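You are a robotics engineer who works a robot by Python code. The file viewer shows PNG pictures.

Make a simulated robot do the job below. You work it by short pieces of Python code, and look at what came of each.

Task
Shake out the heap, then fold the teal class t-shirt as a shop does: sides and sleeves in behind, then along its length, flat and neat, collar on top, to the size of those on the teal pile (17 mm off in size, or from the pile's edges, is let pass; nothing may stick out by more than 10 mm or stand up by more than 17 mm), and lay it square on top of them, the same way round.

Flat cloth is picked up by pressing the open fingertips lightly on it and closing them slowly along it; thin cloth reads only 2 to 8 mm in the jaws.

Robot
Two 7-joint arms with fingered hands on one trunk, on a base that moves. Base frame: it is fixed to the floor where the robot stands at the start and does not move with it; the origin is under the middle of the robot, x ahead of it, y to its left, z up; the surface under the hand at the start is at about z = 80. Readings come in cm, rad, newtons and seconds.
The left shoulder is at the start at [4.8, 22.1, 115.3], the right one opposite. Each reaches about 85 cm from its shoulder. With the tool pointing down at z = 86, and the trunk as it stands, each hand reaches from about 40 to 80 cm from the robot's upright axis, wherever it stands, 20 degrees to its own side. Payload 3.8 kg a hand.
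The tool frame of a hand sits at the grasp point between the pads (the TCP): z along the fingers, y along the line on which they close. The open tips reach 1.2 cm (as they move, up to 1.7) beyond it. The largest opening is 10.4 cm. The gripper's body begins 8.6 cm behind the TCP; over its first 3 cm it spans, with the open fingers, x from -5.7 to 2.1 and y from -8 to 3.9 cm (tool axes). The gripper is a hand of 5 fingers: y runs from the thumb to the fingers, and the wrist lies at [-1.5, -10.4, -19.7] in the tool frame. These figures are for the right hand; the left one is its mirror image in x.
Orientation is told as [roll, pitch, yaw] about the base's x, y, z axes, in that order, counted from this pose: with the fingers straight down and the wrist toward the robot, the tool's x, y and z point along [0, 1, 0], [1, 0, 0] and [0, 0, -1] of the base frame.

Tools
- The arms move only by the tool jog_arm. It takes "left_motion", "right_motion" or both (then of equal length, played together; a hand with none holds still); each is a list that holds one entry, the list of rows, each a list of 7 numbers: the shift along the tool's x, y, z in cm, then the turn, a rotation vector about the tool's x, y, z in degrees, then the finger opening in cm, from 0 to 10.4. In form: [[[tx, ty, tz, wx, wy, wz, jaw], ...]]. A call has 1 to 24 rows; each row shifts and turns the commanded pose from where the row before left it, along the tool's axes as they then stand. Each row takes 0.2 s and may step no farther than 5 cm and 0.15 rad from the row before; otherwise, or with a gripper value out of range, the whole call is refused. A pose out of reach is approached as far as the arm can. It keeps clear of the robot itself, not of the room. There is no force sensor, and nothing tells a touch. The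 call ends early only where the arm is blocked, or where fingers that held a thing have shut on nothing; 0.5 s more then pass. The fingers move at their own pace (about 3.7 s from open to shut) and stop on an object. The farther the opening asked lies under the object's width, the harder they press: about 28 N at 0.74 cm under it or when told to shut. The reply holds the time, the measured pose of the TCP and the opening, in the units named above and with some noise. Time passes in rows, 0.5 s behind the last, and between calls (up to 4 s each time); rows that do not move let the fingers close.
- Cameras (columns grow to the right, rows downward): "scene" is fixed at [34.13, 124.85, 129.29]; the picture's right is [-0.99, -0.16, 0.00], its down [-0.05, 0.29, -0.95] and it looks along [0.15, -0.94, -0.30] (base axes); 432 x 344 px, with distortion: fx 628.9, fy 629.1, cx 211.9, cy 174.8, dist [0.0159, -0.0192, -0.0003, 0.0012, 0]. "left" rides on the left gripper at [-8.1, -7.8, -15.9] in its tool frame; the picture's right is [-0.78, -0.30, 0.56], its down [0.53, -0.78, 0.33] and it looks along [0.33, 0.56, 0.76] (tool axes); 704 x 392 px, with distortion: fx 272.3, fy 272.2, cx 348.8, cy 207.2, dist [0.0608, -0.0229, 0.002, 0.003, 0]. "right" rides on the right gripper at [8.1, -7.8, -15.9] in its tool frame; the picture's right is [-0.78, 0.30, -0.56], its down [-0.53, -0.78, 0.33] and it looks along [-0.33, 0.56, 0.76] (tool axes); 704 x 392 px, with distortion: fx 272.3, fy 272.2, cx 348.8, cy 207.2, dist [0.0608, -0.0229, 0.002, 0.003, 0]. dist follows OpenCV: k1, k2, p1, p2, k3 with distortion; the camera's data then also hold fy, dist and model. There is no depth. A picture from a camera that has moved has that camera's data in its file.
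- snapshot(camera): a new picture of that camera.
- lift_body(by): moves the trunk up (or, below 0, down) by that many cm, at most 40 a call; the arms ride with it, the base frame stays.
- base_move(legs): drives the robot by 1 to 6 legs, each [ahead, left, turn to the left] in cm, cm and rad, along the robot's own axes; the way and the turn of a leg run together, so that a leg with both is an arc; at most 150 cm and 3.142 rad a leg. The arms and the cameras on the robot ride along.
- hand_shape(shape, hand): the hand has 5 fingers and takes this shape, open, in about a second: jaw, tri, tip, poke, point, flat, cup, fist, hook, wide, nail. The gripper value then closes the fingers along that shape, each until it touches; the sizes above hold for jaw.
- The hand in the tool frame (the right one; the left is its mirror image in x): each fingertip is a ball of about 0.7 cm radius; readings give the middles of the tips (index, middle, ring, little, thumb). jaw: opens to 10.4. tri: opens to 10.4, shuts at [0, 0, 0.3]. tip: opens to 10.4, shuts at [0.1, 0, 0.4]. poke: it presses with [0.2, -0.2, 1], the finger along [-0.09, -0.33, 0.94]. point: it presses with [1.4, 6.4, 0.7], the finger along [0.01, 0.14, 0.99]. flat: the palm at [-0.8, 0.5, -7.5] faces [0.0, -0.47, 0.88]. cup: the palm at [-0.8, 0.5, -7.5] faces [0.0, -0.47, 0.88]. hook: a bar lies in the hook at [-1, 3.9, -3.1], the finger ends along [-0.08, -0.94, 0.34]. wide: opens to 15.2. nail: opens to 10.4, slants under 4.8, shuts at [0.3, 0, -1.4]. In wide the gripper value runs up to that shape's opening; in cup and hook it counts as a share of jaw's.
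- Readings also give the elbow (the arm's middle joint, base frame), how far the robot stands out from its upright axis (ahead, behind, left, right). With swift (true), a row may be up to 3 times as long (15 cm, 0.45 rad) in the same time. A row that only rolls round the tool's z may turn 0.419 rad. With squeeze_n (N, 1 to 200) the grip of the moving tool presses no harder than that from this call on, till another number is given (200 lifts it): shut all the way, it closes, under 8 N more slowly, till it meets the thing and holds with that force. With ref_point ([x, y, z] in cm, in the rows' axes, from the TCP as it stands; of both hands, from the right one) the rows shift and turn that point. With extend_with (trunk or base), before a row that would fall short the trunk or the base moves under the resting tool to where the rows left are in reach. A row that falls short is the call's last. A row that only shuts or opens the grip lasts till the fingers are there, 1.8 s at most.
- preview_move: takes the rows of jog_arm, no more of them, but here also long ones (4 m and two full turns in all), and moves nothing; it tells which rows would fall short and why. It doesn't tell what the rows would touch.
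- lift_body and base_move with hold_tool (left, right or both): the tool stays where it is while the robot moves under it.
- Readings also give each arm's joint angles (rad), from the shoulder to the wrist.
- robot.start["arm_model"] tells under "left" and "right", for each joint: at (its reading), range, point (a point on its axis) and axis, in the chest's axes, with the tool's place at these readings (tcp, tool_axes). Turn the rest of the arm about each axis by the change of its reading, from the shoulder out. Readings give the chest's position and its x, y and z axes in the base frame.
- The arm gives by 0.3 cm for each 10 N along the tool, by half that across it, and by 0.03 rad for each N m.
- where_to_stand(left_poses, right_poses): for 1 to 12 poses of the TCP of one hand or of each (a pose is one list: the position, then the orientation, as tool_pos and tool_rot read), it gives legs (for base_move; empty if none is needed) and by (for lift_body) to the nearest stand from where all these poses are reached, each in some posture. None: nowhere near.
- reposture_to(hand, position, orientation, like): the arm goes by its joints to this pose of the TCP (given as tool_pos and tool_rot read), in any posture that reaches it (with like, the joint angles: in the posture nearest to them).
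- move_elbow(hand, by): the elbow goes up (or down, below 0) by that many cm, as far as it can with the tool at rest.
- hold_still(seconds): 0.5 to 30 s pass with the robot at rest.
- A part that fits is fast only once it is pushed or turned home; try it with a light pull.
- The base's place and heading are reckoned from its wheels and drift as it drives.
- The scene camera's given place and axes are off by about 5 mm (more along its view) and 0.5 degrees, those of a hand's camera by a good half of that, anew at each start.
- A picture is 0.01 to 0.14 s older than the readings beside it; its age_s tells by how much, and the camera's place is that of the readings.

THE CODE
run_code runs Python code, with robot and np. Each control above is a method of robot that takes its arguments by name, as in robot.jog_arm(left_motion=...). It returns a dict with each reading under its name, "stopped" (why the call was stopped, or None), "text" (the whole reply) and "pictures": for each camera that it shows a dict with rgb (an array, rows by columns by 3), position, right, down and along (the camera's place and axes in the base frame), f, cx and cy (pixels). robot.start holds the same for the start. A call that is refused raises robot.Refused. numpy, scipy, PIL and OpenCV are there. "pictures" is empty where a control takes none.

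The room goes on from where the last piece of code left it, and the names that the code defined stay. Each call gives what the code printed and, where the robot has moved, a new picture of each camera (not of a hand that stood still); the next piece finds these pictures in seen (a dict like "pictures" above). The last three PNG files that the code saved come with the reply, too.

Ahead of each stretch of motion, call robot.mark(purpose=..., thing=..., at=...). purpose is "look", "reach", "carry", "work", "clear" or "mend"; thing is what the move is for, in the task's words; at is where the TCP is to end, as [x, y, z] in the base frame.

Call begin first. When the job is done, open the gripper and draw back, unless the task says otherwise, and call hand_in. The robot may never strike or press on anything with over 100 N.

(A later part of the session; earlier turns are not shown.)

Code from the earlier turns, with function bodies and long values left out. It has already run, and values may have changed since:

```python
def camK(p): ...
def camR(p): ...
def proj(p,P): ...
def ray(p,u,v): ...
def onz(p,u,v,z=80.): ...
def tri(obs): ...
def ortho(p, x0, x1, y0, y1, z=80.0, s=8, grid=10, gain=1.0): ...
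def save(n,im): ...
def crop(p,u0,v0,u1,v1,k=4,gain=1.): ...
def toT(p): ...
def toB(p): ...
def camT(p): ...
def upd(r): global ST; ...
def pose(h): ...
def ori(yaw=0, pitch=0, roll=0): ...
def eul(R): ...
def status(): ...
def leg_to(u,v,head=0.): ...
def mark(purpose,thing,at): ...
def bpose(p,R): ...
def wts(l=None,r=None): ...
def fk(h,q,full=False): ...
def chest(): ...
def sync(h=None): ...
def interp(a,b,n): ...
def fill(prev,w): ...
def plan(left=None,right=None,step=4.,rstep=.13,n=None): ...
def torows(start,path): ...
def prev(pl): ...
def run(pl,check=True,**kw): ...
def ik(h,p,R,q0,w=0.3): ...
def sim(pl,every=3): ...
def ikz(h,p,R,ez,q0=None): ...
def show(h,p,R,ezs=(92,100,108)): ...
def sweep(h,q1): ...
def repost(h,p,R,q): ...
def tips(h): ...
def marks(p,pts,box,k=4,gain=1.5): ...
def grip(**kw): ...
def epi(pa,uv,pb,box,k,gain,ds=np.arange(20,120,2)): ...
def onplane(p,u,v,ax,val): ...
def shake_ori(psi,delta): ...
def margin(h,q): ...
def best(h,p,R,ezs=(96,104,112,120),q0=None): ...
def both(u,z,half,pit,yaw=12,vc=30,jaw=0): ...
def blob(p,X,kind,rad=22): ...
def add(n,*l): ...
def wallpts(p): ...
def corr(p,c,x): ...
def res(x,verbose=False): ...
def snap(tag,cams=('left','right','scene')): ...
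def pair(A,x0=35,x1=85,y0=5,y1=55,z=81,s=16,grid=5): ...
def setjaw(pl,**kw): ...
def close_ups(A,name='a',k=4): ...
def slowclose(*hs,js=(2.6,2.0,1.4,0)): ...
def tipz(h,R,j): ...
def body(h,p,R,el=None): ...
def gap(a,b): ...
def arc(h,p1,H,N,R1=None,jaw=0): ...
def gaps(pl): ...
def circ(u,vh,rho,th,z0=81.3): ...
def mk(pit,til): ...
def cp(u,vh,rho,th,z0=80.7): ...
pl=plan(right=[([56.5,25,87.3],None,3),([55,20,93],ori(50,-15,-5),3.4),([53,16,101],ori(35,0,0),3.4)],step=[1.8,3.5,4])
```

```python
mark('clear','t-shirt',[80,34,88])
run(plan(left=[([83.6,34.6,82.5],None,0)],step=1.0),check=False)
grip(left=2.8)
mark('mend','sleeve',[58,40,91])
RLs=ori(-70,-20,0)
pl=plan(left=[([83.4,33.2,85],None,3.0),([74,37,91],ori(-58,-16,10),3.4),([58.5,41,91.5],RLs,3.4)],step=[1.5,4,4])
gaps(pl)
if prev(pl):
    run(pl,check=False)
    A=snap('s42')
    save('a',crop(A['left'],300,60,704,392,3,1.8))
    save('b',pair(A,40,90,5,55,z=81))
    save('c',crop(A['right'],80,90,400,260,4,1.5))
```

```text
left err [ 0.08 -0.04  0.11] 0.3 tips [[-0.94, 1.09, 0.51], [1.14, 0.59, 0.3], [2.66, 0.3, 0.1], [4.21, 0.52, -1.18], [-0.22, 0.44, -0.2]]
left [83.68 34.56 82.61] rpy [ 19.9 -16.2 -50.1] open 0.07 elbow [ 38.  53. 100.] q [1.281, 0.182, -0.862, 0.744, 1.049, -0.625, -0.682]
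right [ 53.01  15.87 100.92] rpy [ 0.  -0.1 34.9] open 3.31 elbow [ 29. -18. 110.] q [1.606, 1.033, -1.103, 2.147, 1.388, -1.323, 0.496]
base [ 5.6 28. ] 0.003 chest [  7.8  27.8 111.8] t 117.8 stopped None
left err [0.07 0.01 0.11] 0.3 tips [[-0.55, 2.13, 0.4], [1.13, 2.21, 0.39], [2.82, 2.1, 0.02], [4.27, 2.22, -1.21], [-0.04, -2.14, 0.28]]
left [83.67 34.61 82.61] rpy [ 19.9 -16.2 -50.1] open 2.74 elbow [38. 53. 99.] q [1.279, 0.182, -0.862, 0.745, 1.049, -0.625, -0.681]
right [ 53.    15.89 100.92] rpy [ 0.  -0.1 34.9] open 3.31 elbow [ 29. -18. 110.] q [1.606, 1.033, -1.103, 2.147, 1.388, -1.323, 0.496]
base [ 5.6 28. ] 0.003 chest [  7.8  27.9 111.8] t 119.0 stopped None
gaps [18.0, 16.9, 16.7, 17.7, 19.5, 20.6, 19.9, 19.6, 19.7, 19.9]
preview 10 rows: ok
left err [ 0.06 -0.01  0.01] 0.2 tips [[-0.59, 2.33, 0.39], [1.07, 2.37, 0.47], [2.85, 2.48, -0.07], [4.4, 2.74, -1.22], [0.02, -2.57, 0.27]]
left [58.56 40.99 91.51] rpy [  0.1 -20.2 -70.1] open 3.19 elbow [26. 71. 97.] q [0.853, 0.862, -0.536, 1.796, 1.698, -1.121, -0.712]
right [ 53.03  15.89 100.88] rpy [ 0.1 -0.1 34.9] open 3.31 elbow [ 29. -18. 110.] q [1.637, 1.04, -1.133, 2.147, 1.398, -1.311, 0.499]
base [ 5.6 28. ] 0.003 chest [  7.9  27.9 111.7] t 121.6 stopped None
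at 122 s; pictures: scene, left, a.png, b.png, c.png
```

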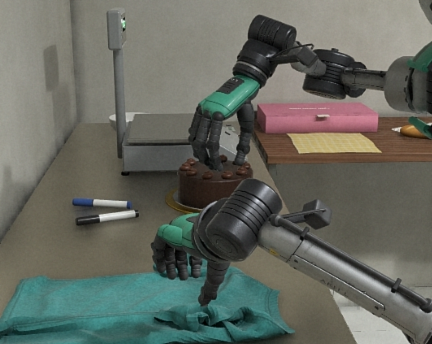

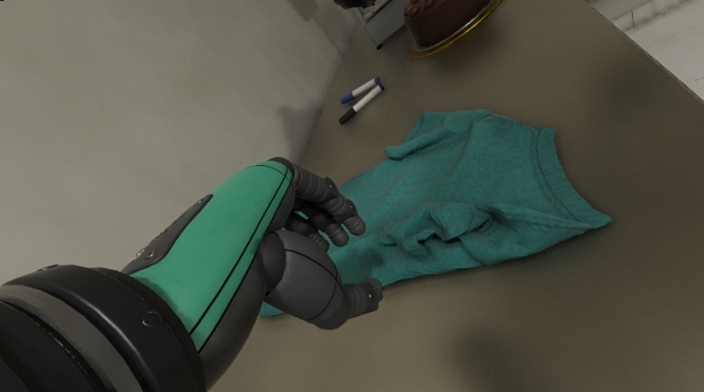

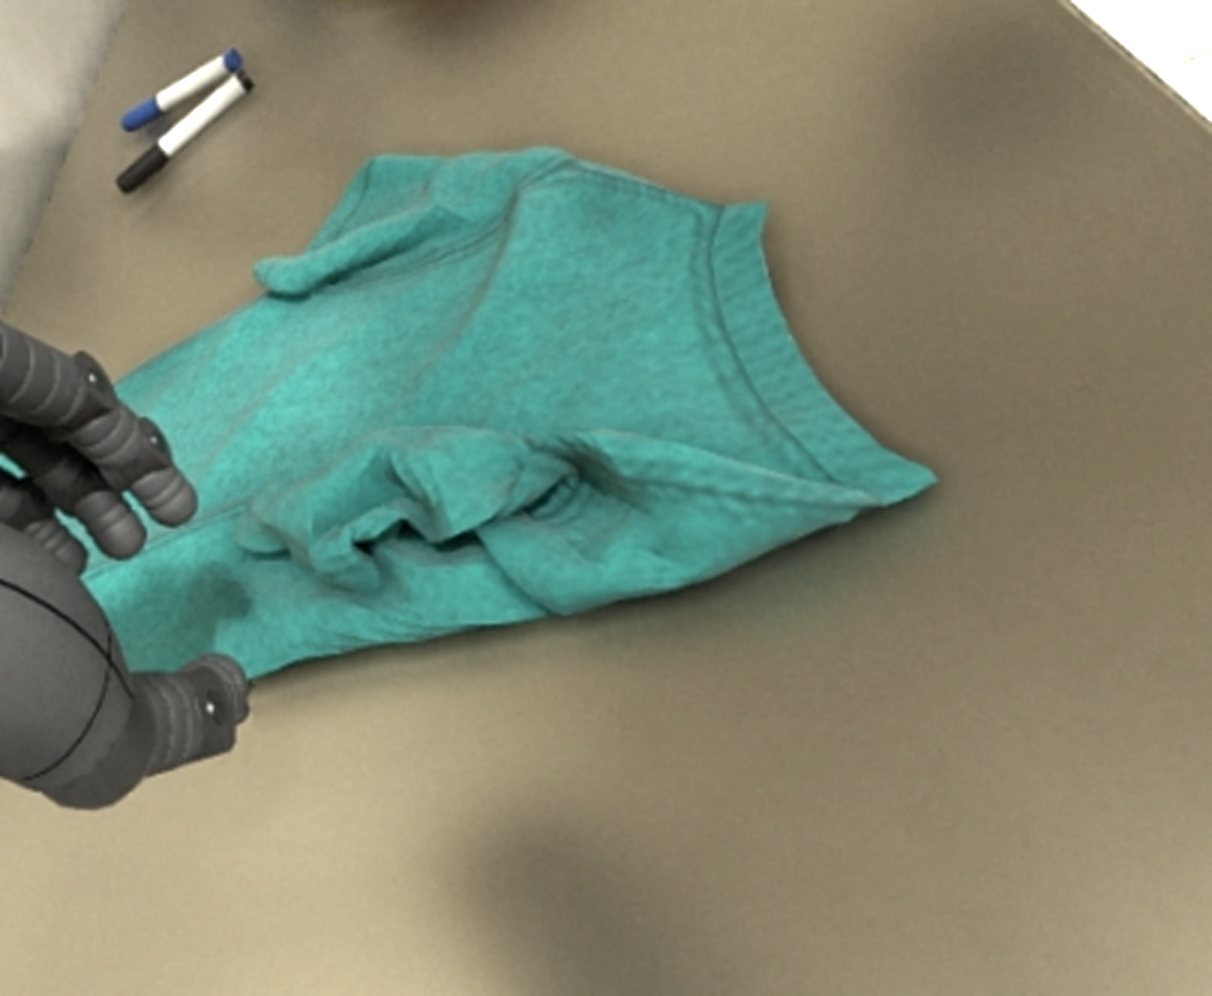

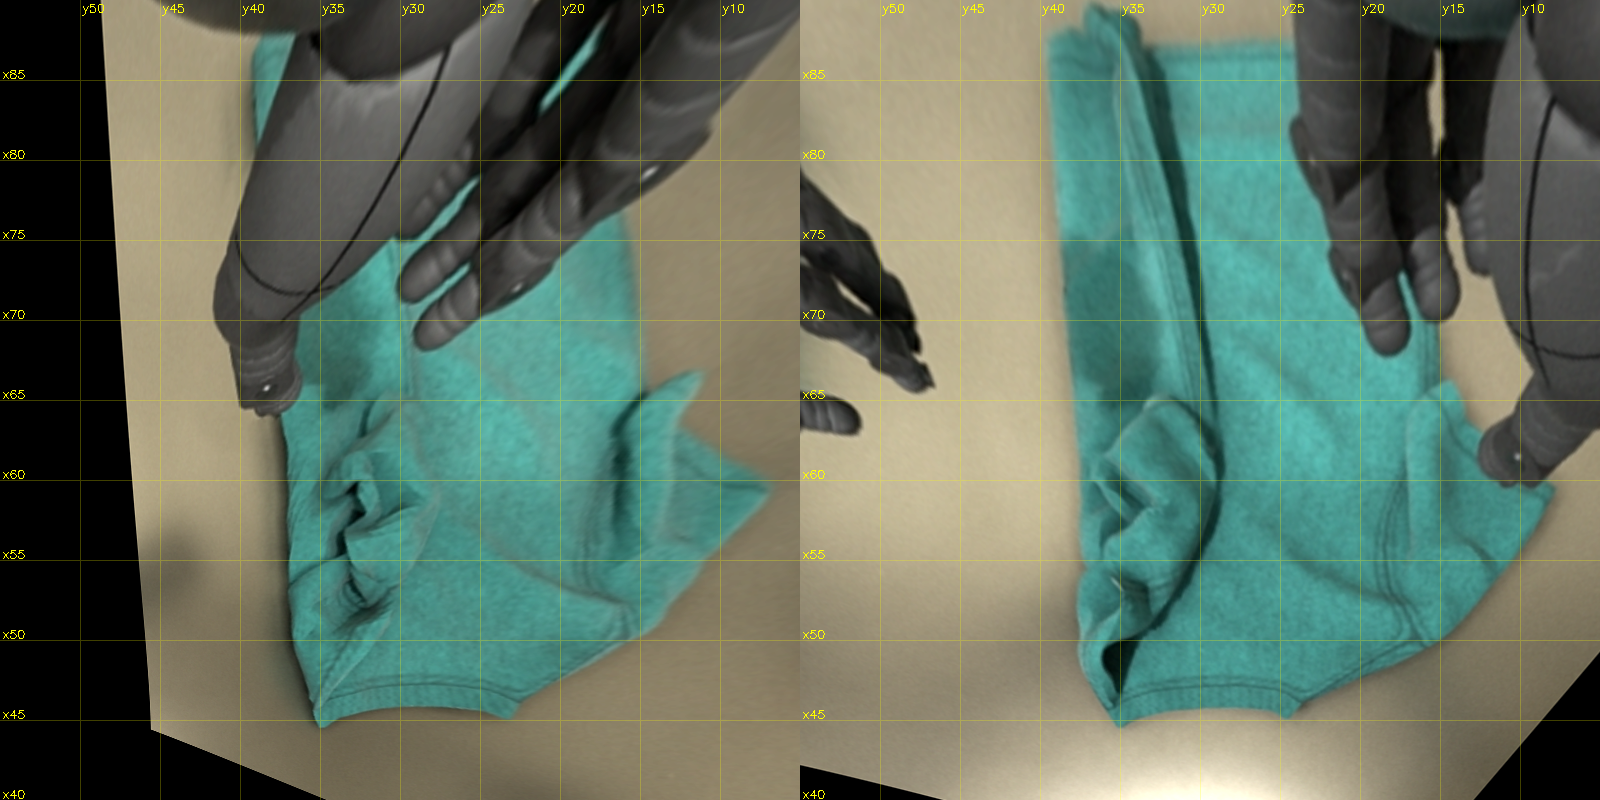

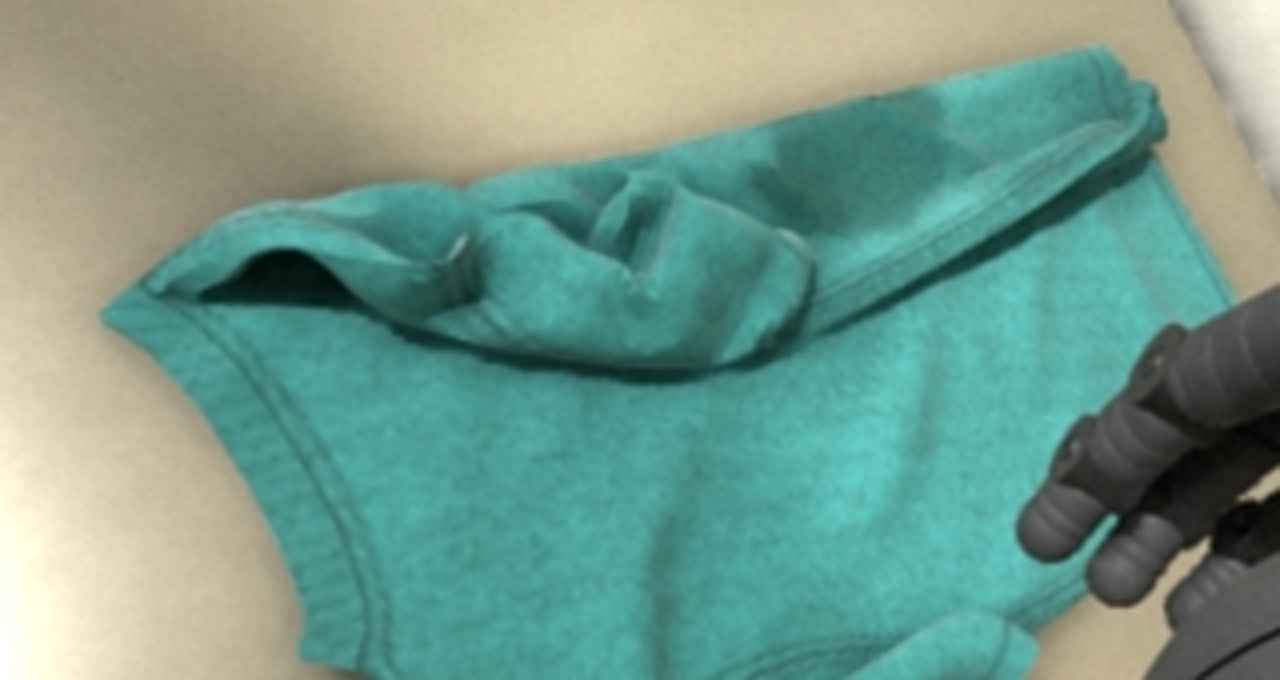

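```python
L,R_,S=A['left'],A['right'],A['scene']
save('a',crop(L,365,185,525,280,9,1.9)); save('b',crop(R_,170,115,295,195,11,1.6)); save('c',crop(S,140,285,290,344,10,1.6))
for a,b in [((419,255.5),(240,133.7)),((417,239),(240,133.7)),((381,240),(280,149)),((447,239),(212,143)),((431,209),(241,162))]:
    print(a,b,tri([(L,*a),(R_,*b)]))
```

```text
(419, 255.5) (240, 133.7) (array([59.14405033, 35.62463408, 82.62489019]), [0.3519465621357421, 0.3519465621357337])
(417, 239) (240, 133.7) (array([58.40272774, 34.82023561, 84.20468558]), [0.28459905064514807, 0.2845990506451632])
(381, 240) (280, 149) (array([64.09691122, 32.28792667, 82.45541673]), [0.1840891534316512, 0.18408915343164042])
(447, 239) (212, 143) (array([55.45092674, 34.90945086, 83.02009857]), [0.16731843216809653, 0.16731843216808856])
(431, 209) (241, 162) (array([57.00206047, 31.20286066, 83.75381973]), [0.1862621998118814, 0.1862621998118914])
at 122 s; pictures: a.png, b.png, c.png
```

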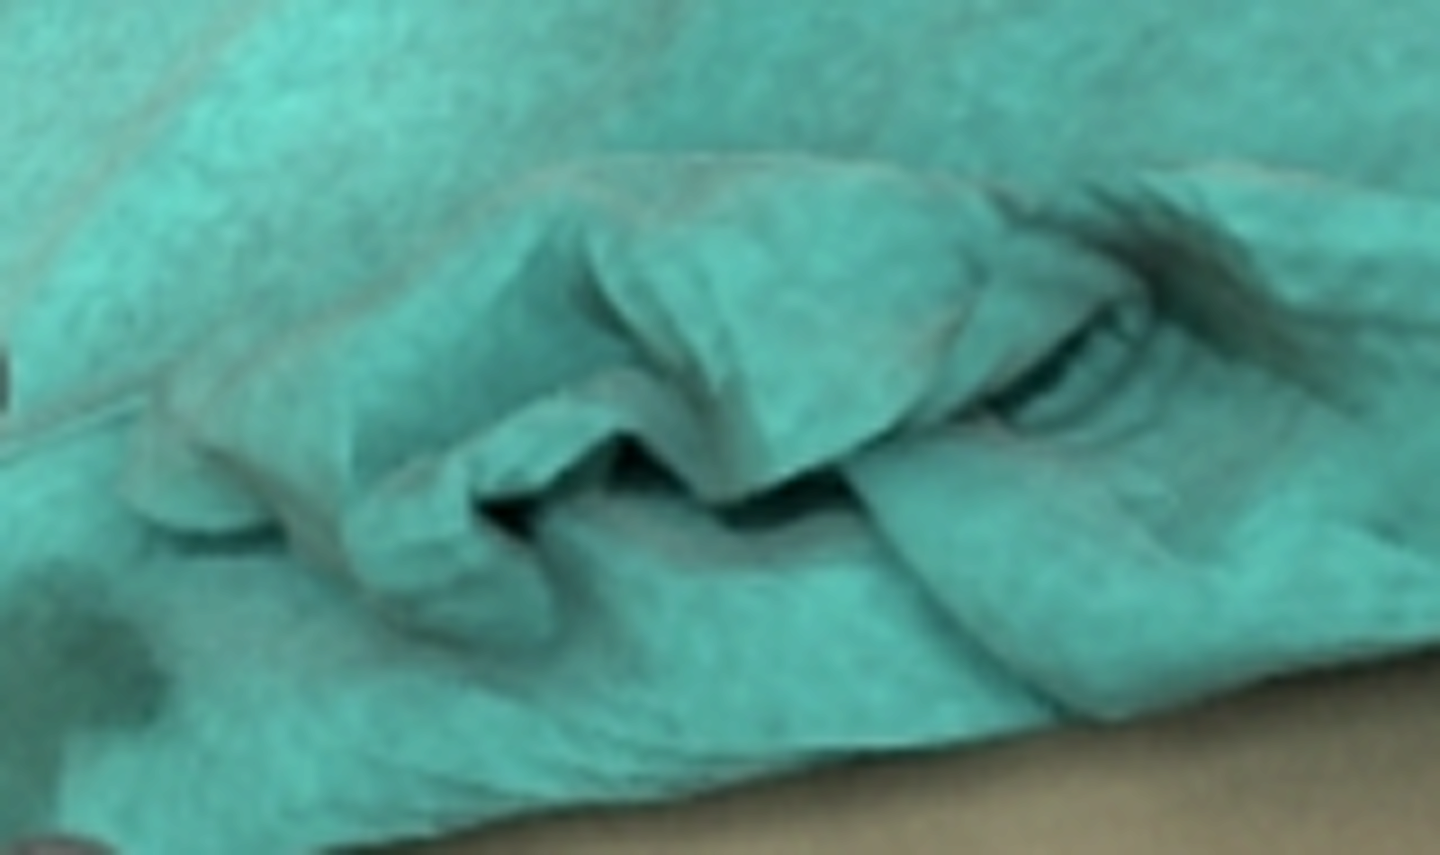

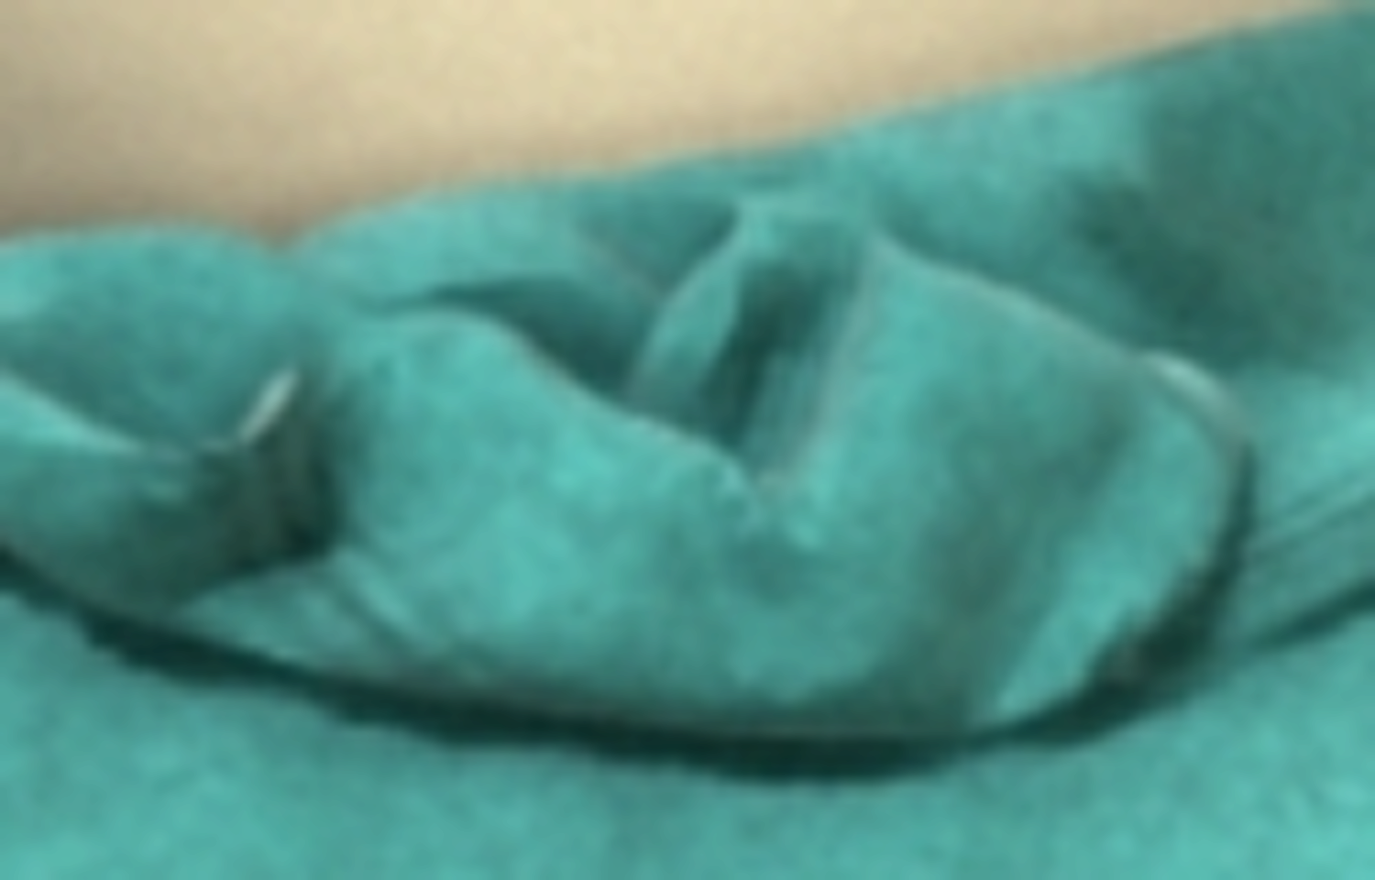

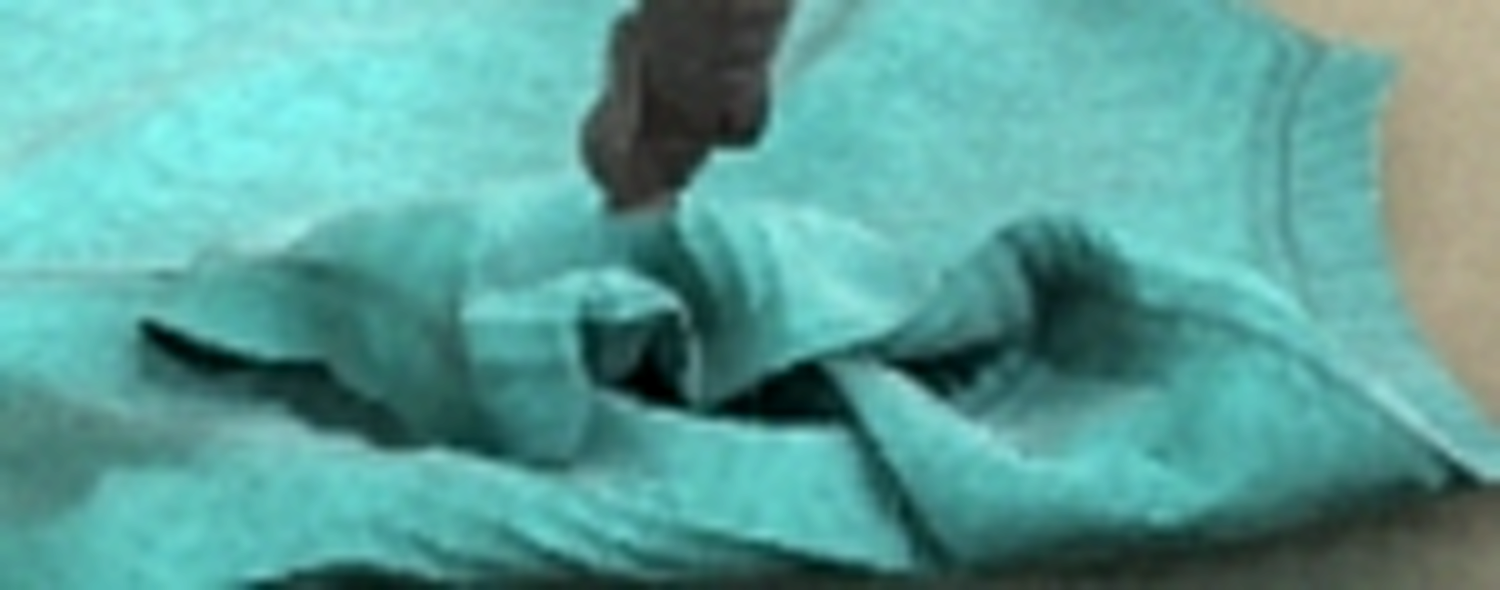

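```python
RLp=ori(-80,-12,0);RRs=ori(68,-6,0)
mark('mend','sleeve',[59.3,34.2,83])
pl=plan(left=[([59,48,89],RLp,0),(None,None,0),(None,None,0)],right=[([58,29,91],RRs,3.4),([59.2,34,87],RRs,3.4),([59.3,34.2,83.0],RRs,3.4)],step=[4,3,1.5]); setjaw(pl,left=0)
gaps(pl)
if prev(pl):
    run(pl,check=False)
    A=snap('s43'); close_ups({'right':A['right']},'a'); save('b',crop(A['left'],300,100,604,332,4,1.8))
```

```text
gaps [17.9, 16.0, 14.2, 12.5, 10.9, 9.1, 7.5, 6.1, 6.3, 6.3, 6.4]
preview 11 rows: ok
left err [0.04 0.01 0.03] 0.2 tips [[-0.6, 0.34, 0.36], [1.07, 0.17, 0.31], [2.74, 0.38, 0.02], [4.31, 0.52, -1.19], [-0.02, -0.53, 0.11]]
right err [ 0.08 -0.08 -0.1 ] 0.2 tips [[0.59, 2.41, 0.39], [-1.24, 2.35, 0.4], [-2.81, 2.35, -0.03], [-4.29, 2.71, -1.17], [-0.18, -2.55, 0.26]]
left [59.04 48.01 89.03] rpy [  0.  -12.2 -80.1] open 0.0 elbow [27. 71. 98.] q [0.942, 0.862, -0.555, 1.566, 1.775, -1.391, -0.993]
right [59.38 34.12 82.9 ] rpy [-0.1 -6.  67.8] open 3.31 elbow [ 37.  -5. 101.] q [1.351, 0.476, -1.326, 1.574, 1.332, -0.876, -0.176]
base [ 5.6 28. ] 0.003 chest [  7.8  27.9 111.7] t 124.3 stopped None
at 124 s; pictures: scene, right, left, a.png, b.png
```

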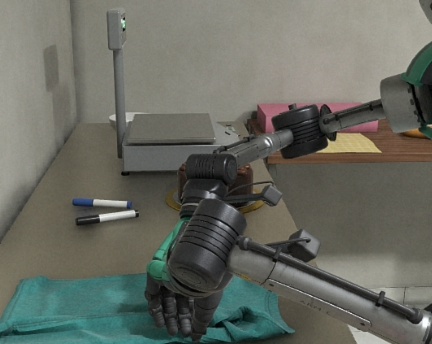

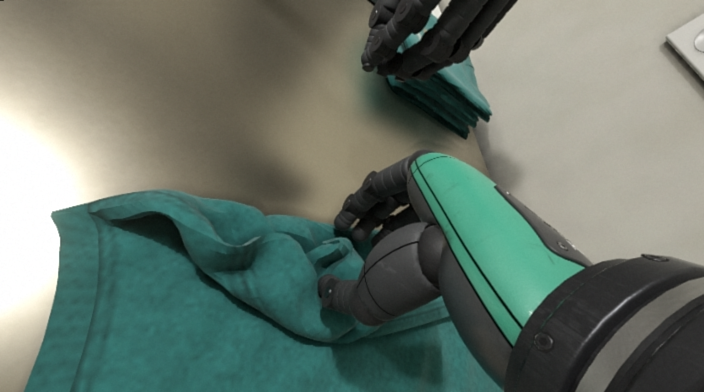

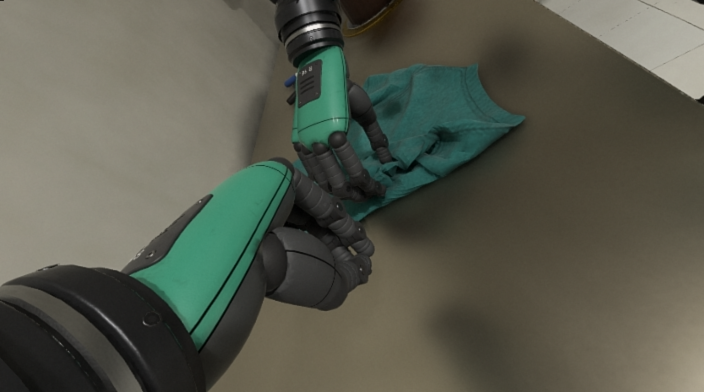

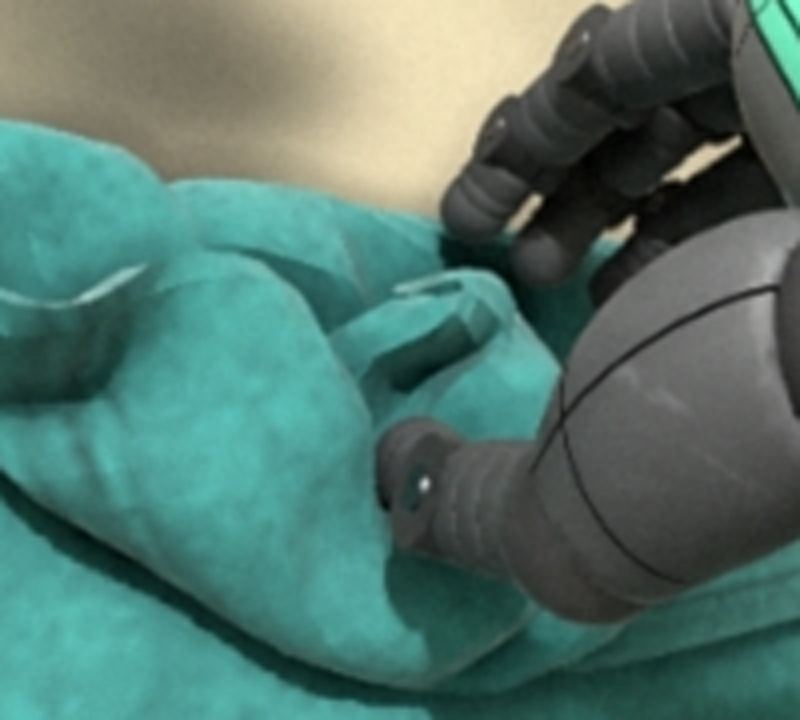

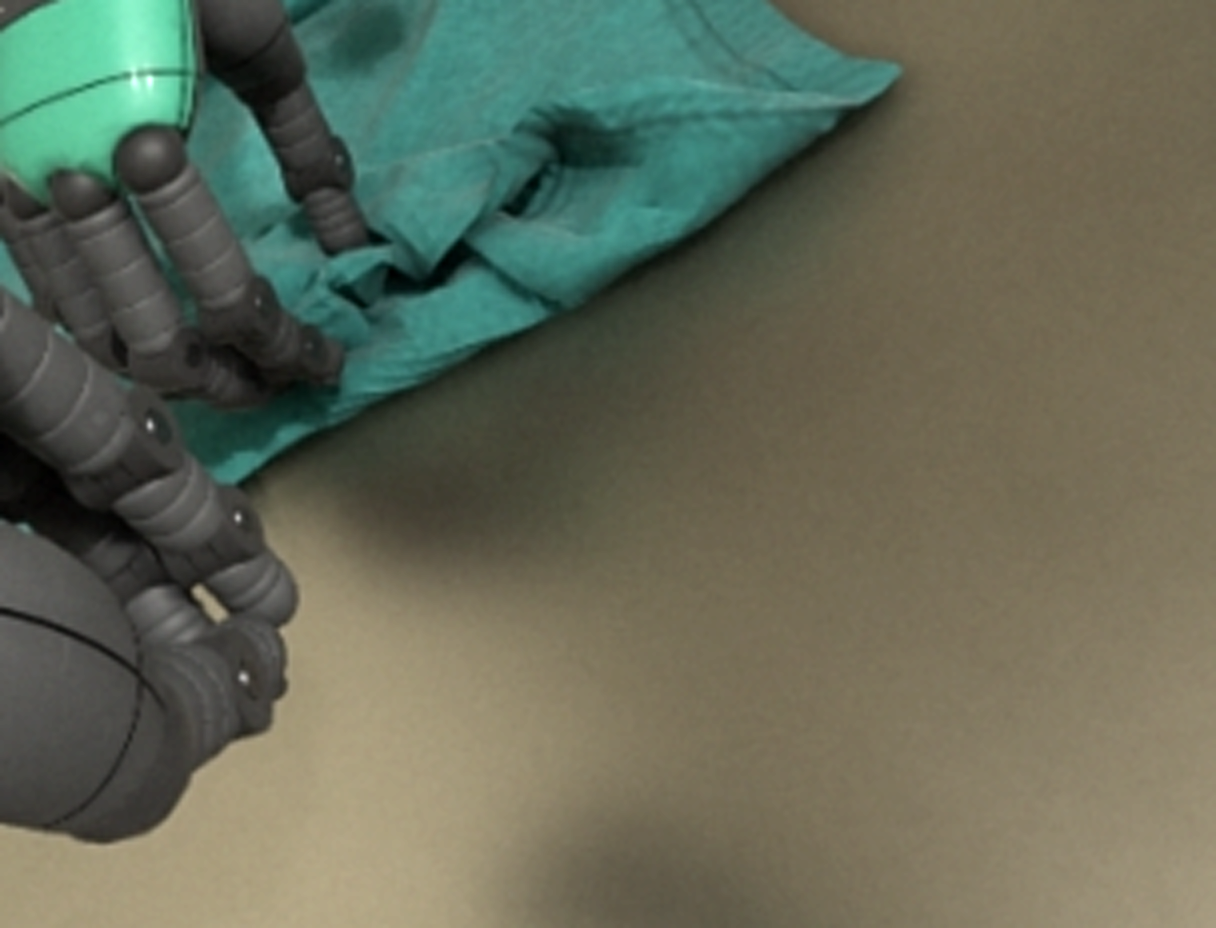

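```python
grip(right=0)
RRa=ori(66,-30,-5)
pl=plan(right=[([58.6,32.5,86.5],ori(67,-16,-2),0),([57.8,28.5,88],RRa,0)],step=1.8)
if prev(pl):
    run(pl,check=False)
    A=snap('s44'); save('a',crop(A['right'],60,120,460,392,3,1.5)); save('b',crop(A['left'],300,60,604,292,4,1.8))
```

```text
right err [ 0.07 -0.07 -0.07] 0.2 tips [[0.7, 0.39, 0.49], [-1.31, 0.02, 0.3], [-2.8, 0.04, 0.01], [-4.3, 0.24, -1.22], [0.05, -0.82, 0.32]]
left [59.04 48.01 89.02] rpy [  0.  -12.2 -80.1] open 0.0 elbow [27. 71. 98.] q [0.942, 0.862, -0.555, 1.566, 1.775, -1.391, -0.993]
right [59.37 34.13 82.93] rpy [-0.1 -6.  67.8] open 0.0 elbow [ 37.  -5. 101.] q [1.353, 0.476, -1.326, 1.574, 1.332, -0.878, -0.176]
base [ 5.6 28. ] 0.003 chest [  7.8  27.9 111.7] t 126.3 stopped None
preview 6 rows: ok
right err [ 0.05 -0.1   0.01] 0.4 tips [[0.66, 0.54, 0.54], [-1.31, 0.02, 0.3], [-2.8, 0.04, 0.01], [-4.3, 0.24, -1.22], [0.02, -0.76, 0.25]]
left [59.04 48.01 89.02] rpy [  0.  -12.2 -80.1] open 0.0 elbow [27. 71. 98.] q [0.942, 0.86, -0.557, 1.564, 1.775, -1.391, -0.993]
right [57.85 28.4  88.01] rpy [ -4.8 -30.3  65.8] open 0.0 elbow [ 30. -15. 100.] q [1.148, 0.874, -1.199, 1.939, 1.368, -0.431, -0.283]
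base [ 5.6 28. ] 0.004 chest [  7.8  27.9 111.7] t 128.0 stopped None
at 128 s; pictures: scene, right, a.png, b.png
```

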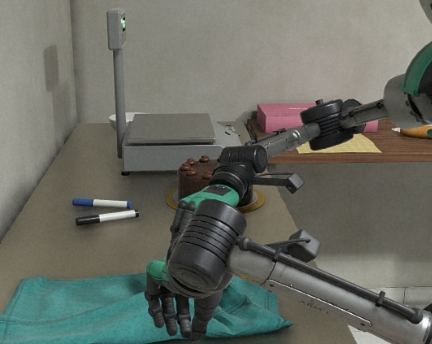

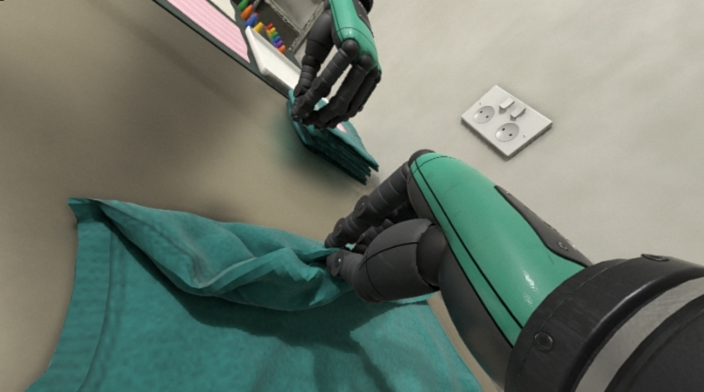

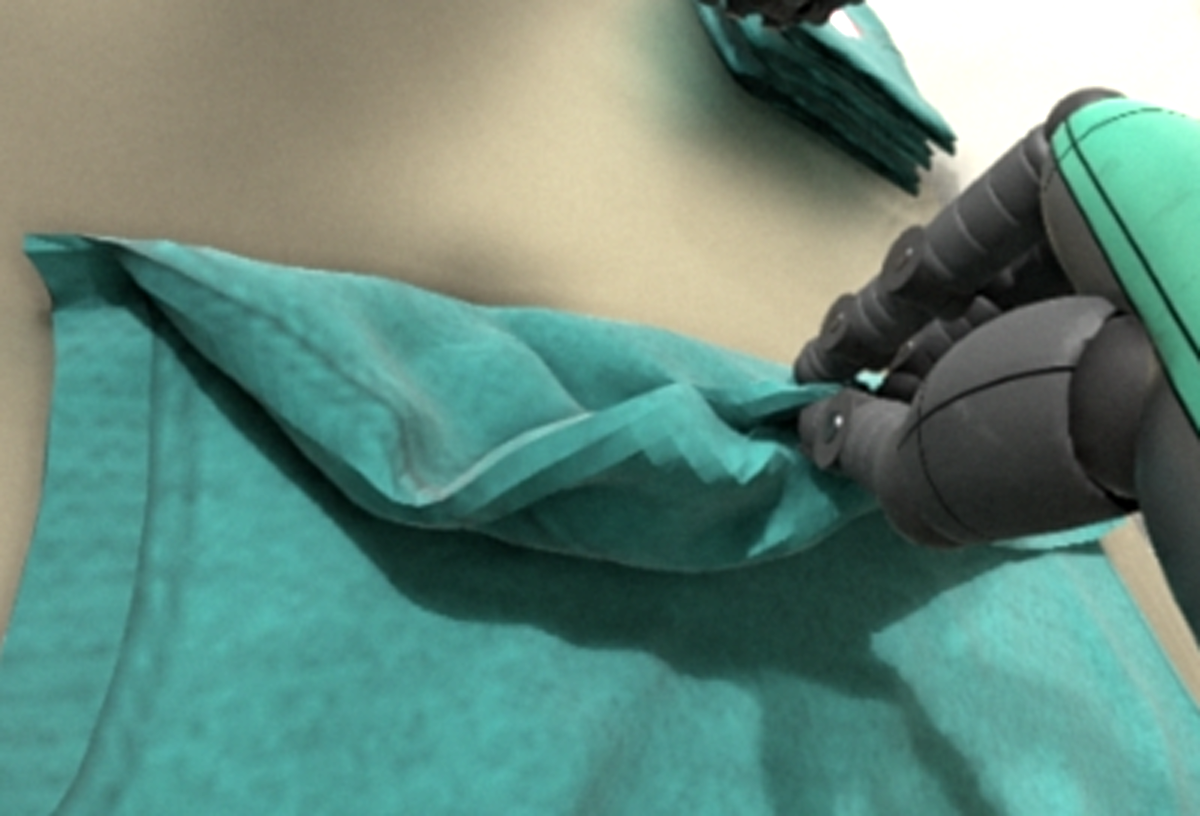

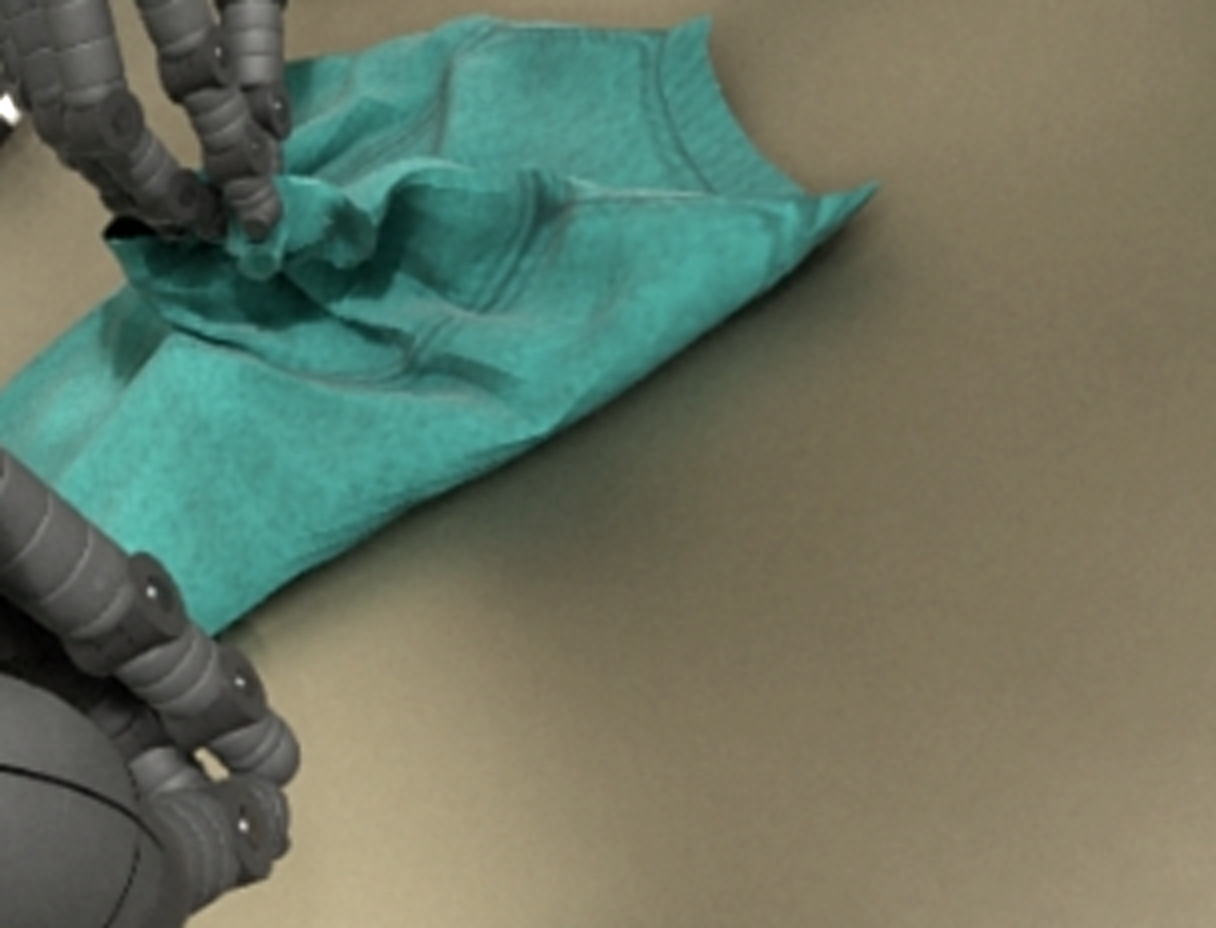

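```python
save('a',pair(A,40,76,16,46,z=81,s=24,grid=2))
pl=plan(left=[([56.5,38,85],RLp,0),([56.5,33.8,83.5],RLp,0),([56.5,33.8,81.6],RLp,0)],step=3); gaps(pl); prev(pl)
```

```text
gaps [10.2, 7.8, 5.5, 3.3, 1.4, -0.0, 0.4]
preview 7 rows: ok
at 128 s; pictures: scene, a.png
```

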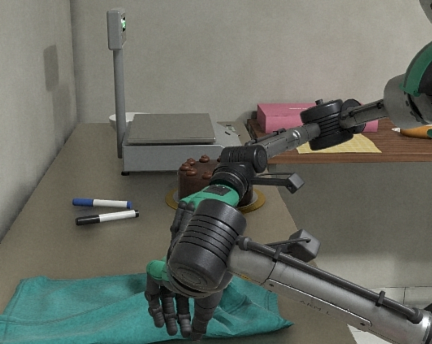

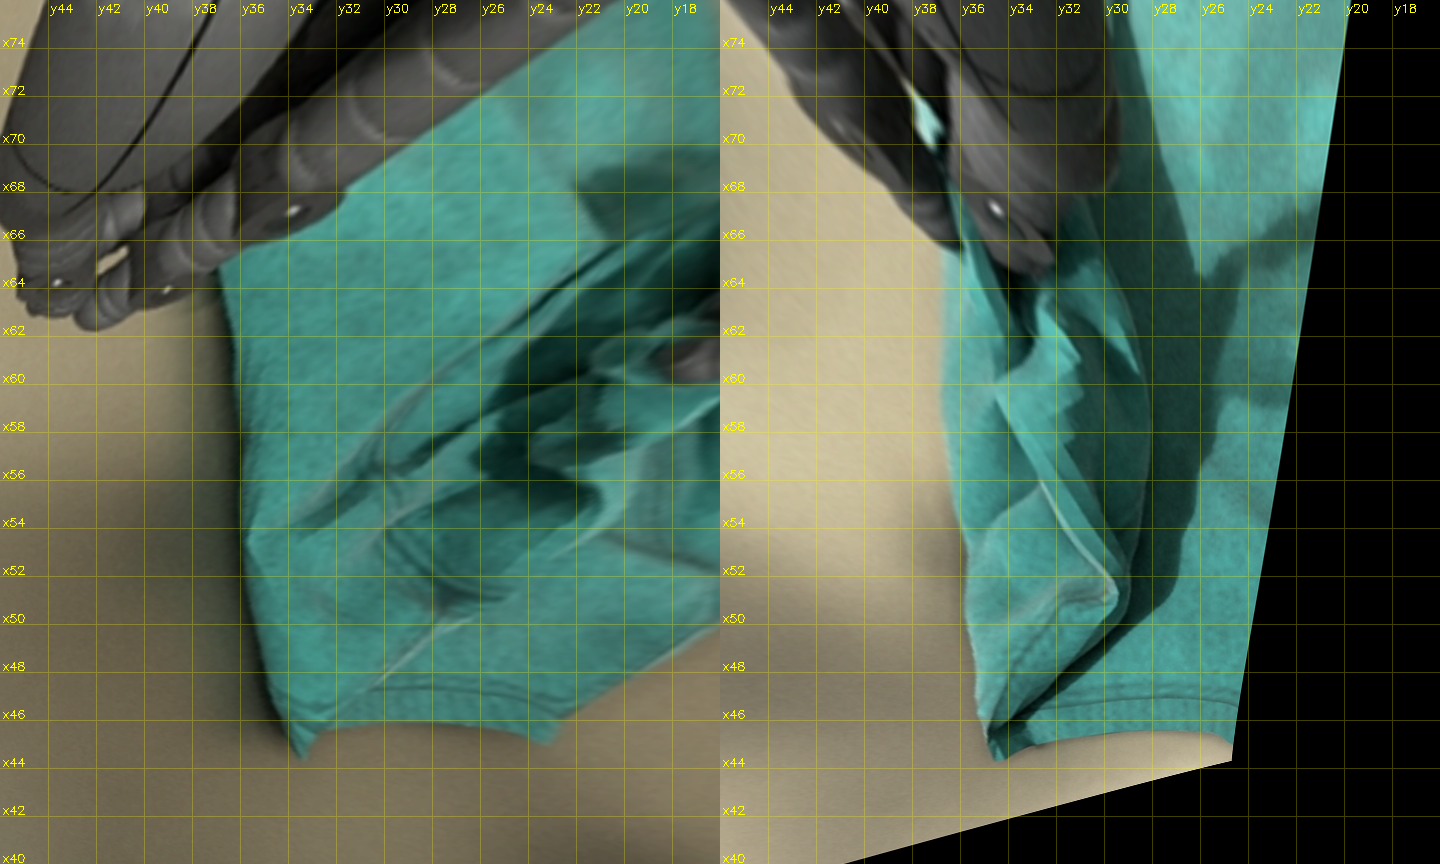

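```python
RLp=ori(-85,-30,0)
mark('work','side and sleeve',[55,36.6,81.6])
pl=plan(left=[([55.5,38,85.5],RLp,0),([55,33,84],RLp,0),([55,32.8,81.6],RLp,0)],step=[3.5,2.5,1.2]); gaps(pl)
if prev(pl):
    run(pl,check=False); print(tips('left').round(2))
    A=snap('s45'); save('a',crop(A['right'],60,120,460,392,3,1.5))
```

```text
gaps [10.5, 8.3, 6.4, 4.8, 3.4, 1.8, 0.3, 0.5, 0.8, 1.1]
preview 10 rows: ok
left err [ 0.07 -0.02 -0.03] 0.2 tips [[-0.59, 0.34, 0.39], [1.06, 0.03, 0.35], [2.73, 0.03, -0.06], [4.21, 0.24, -1.25], [0.12, 0.05, 0.09]]
left [55.07 32.78 81.57] rpy [ -0.  -30.2 -85. ] open 0.0 elbow [25. 66. 91.] q [0.679, 0.641, -0.597, 1.642, 1.813, -1.089, -1.161]
right [57.85 28.42 87.98] rpy [ -4.8 -30.1  65.8] open 0.0 elbow [ 30. -15. 100.] q [1.15, 0.873, -1.199, 1.939, 1.367, -0.435, -0.281]
base [ 5.6 28. ] 0.003 chest [  7.8  27.9 111.6] t 130.7 stopped None
[[54.53 32.24 81.4 ]
 [56.15 32.68 81.28]
 [57.79 33.03 81.64]
 [59.23 33.57 82.77]
 [55.2  32.71 81.52]]
at 131 s; pictures: scene, left, a.png
```

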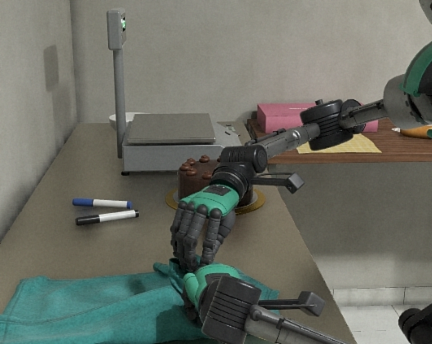

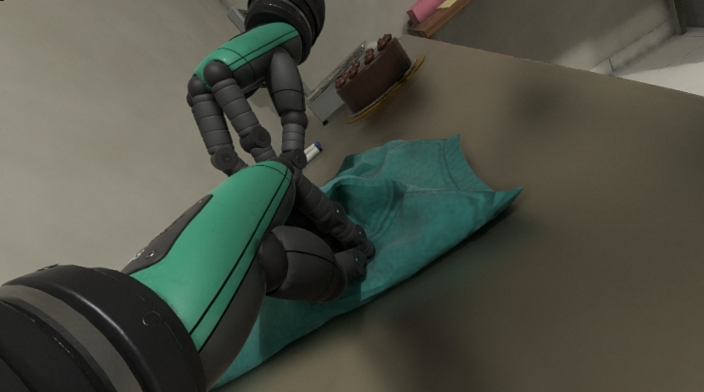

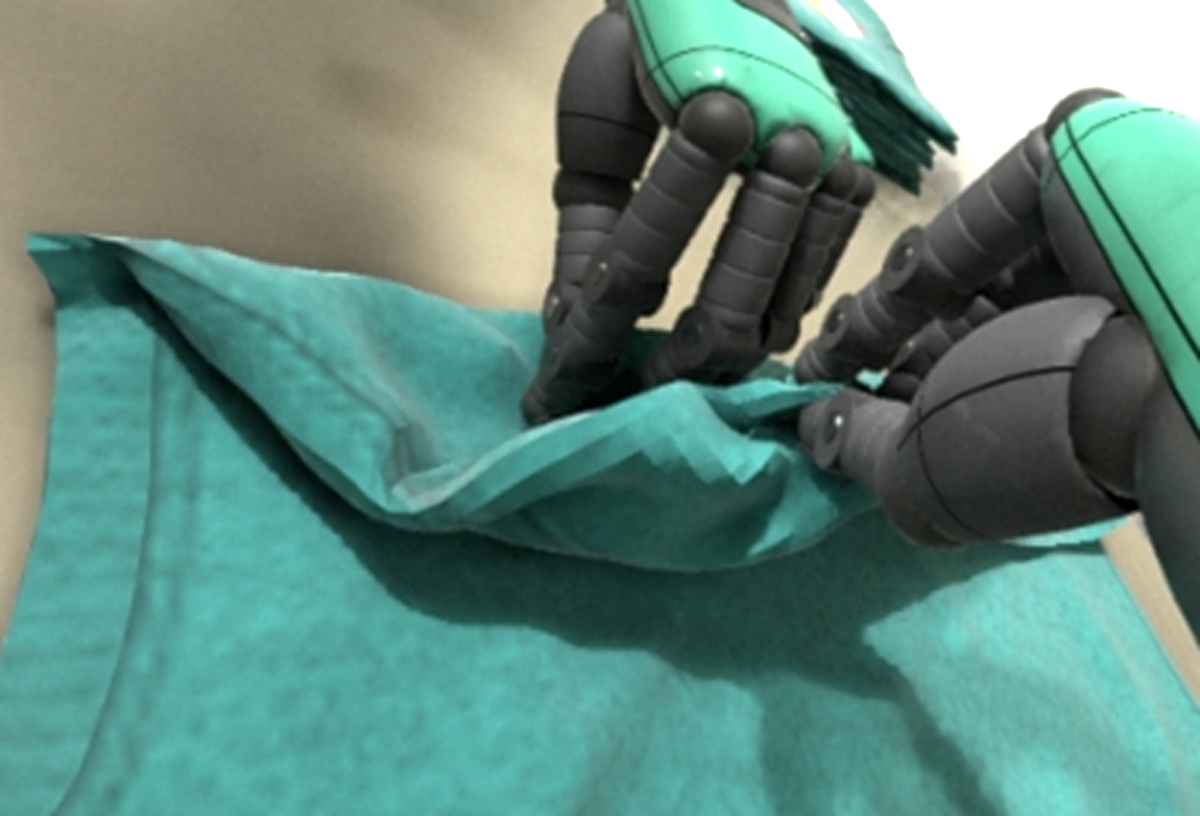

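```python
pl=plan(left=[([55,36.8,81.5],None,0)],right=[([57.6,27.8,84.5],None,0)],step=0.8)
if prev(pl):
    run(pl,check=False); print(tips('left').round(2))
    A=snap('s46'); save('a',crop(A['right'],60,90,460,392,3,1.5)); save('b',pair(A,40,76,16,46,z=81,s=24,grid=2)); save('c',crop(A['left'],290,100,560,330,4,1.8))
```

```text
preview 6 rows: ok
left err [-0.02 -0.05  0.08] 0.2 tips [[-0.72, 0.16, 0.4], [0.96, 0.09, 0.47], [2.73, 0.03, -0.06], [4.21, 0.24, -1.25], [0.12, 0.05, 0.09]]
right err [ 0.04 -0.11 -0.03] 0.3 tips [[0.66, 0.54, 0.54], [-1.31, 0.02, 0.3], [-2.8, 0.04, 0.01], [-4.3, 0.24, -1.22], [0.02, -0.76, 0.25]]
left [54.98 36.75 81.58] rpy [  0.1 -30.2 -85. ] open 0.0 elbow [24. 68. 91.] q [0.642, 0.702, -0.531, 1.63, 1.88, -1.147, -1.223]
right [57.64 27.69 84.47] rpy [ -4.8 -30.2  65.8] open 0.0 elbow [ 29. -15.  99.] q [1.089, 0.878, -1.222, 1.904, 1.415, -0.374, -0.394]
base [ 5.6 28. ] 0.003 chest [  7.8  27.9 111.6] t 132.4 stopped None
[[54.29 36.35 81.31]
 [55.96 36.52 81.22]
 [57.7  37.   81.65]
 [59.13 37.54 82.79]
 [55.11 36.68 81.53]]
at 132 s; pictures: scene, right, left, a.png, b.png, c.png
```

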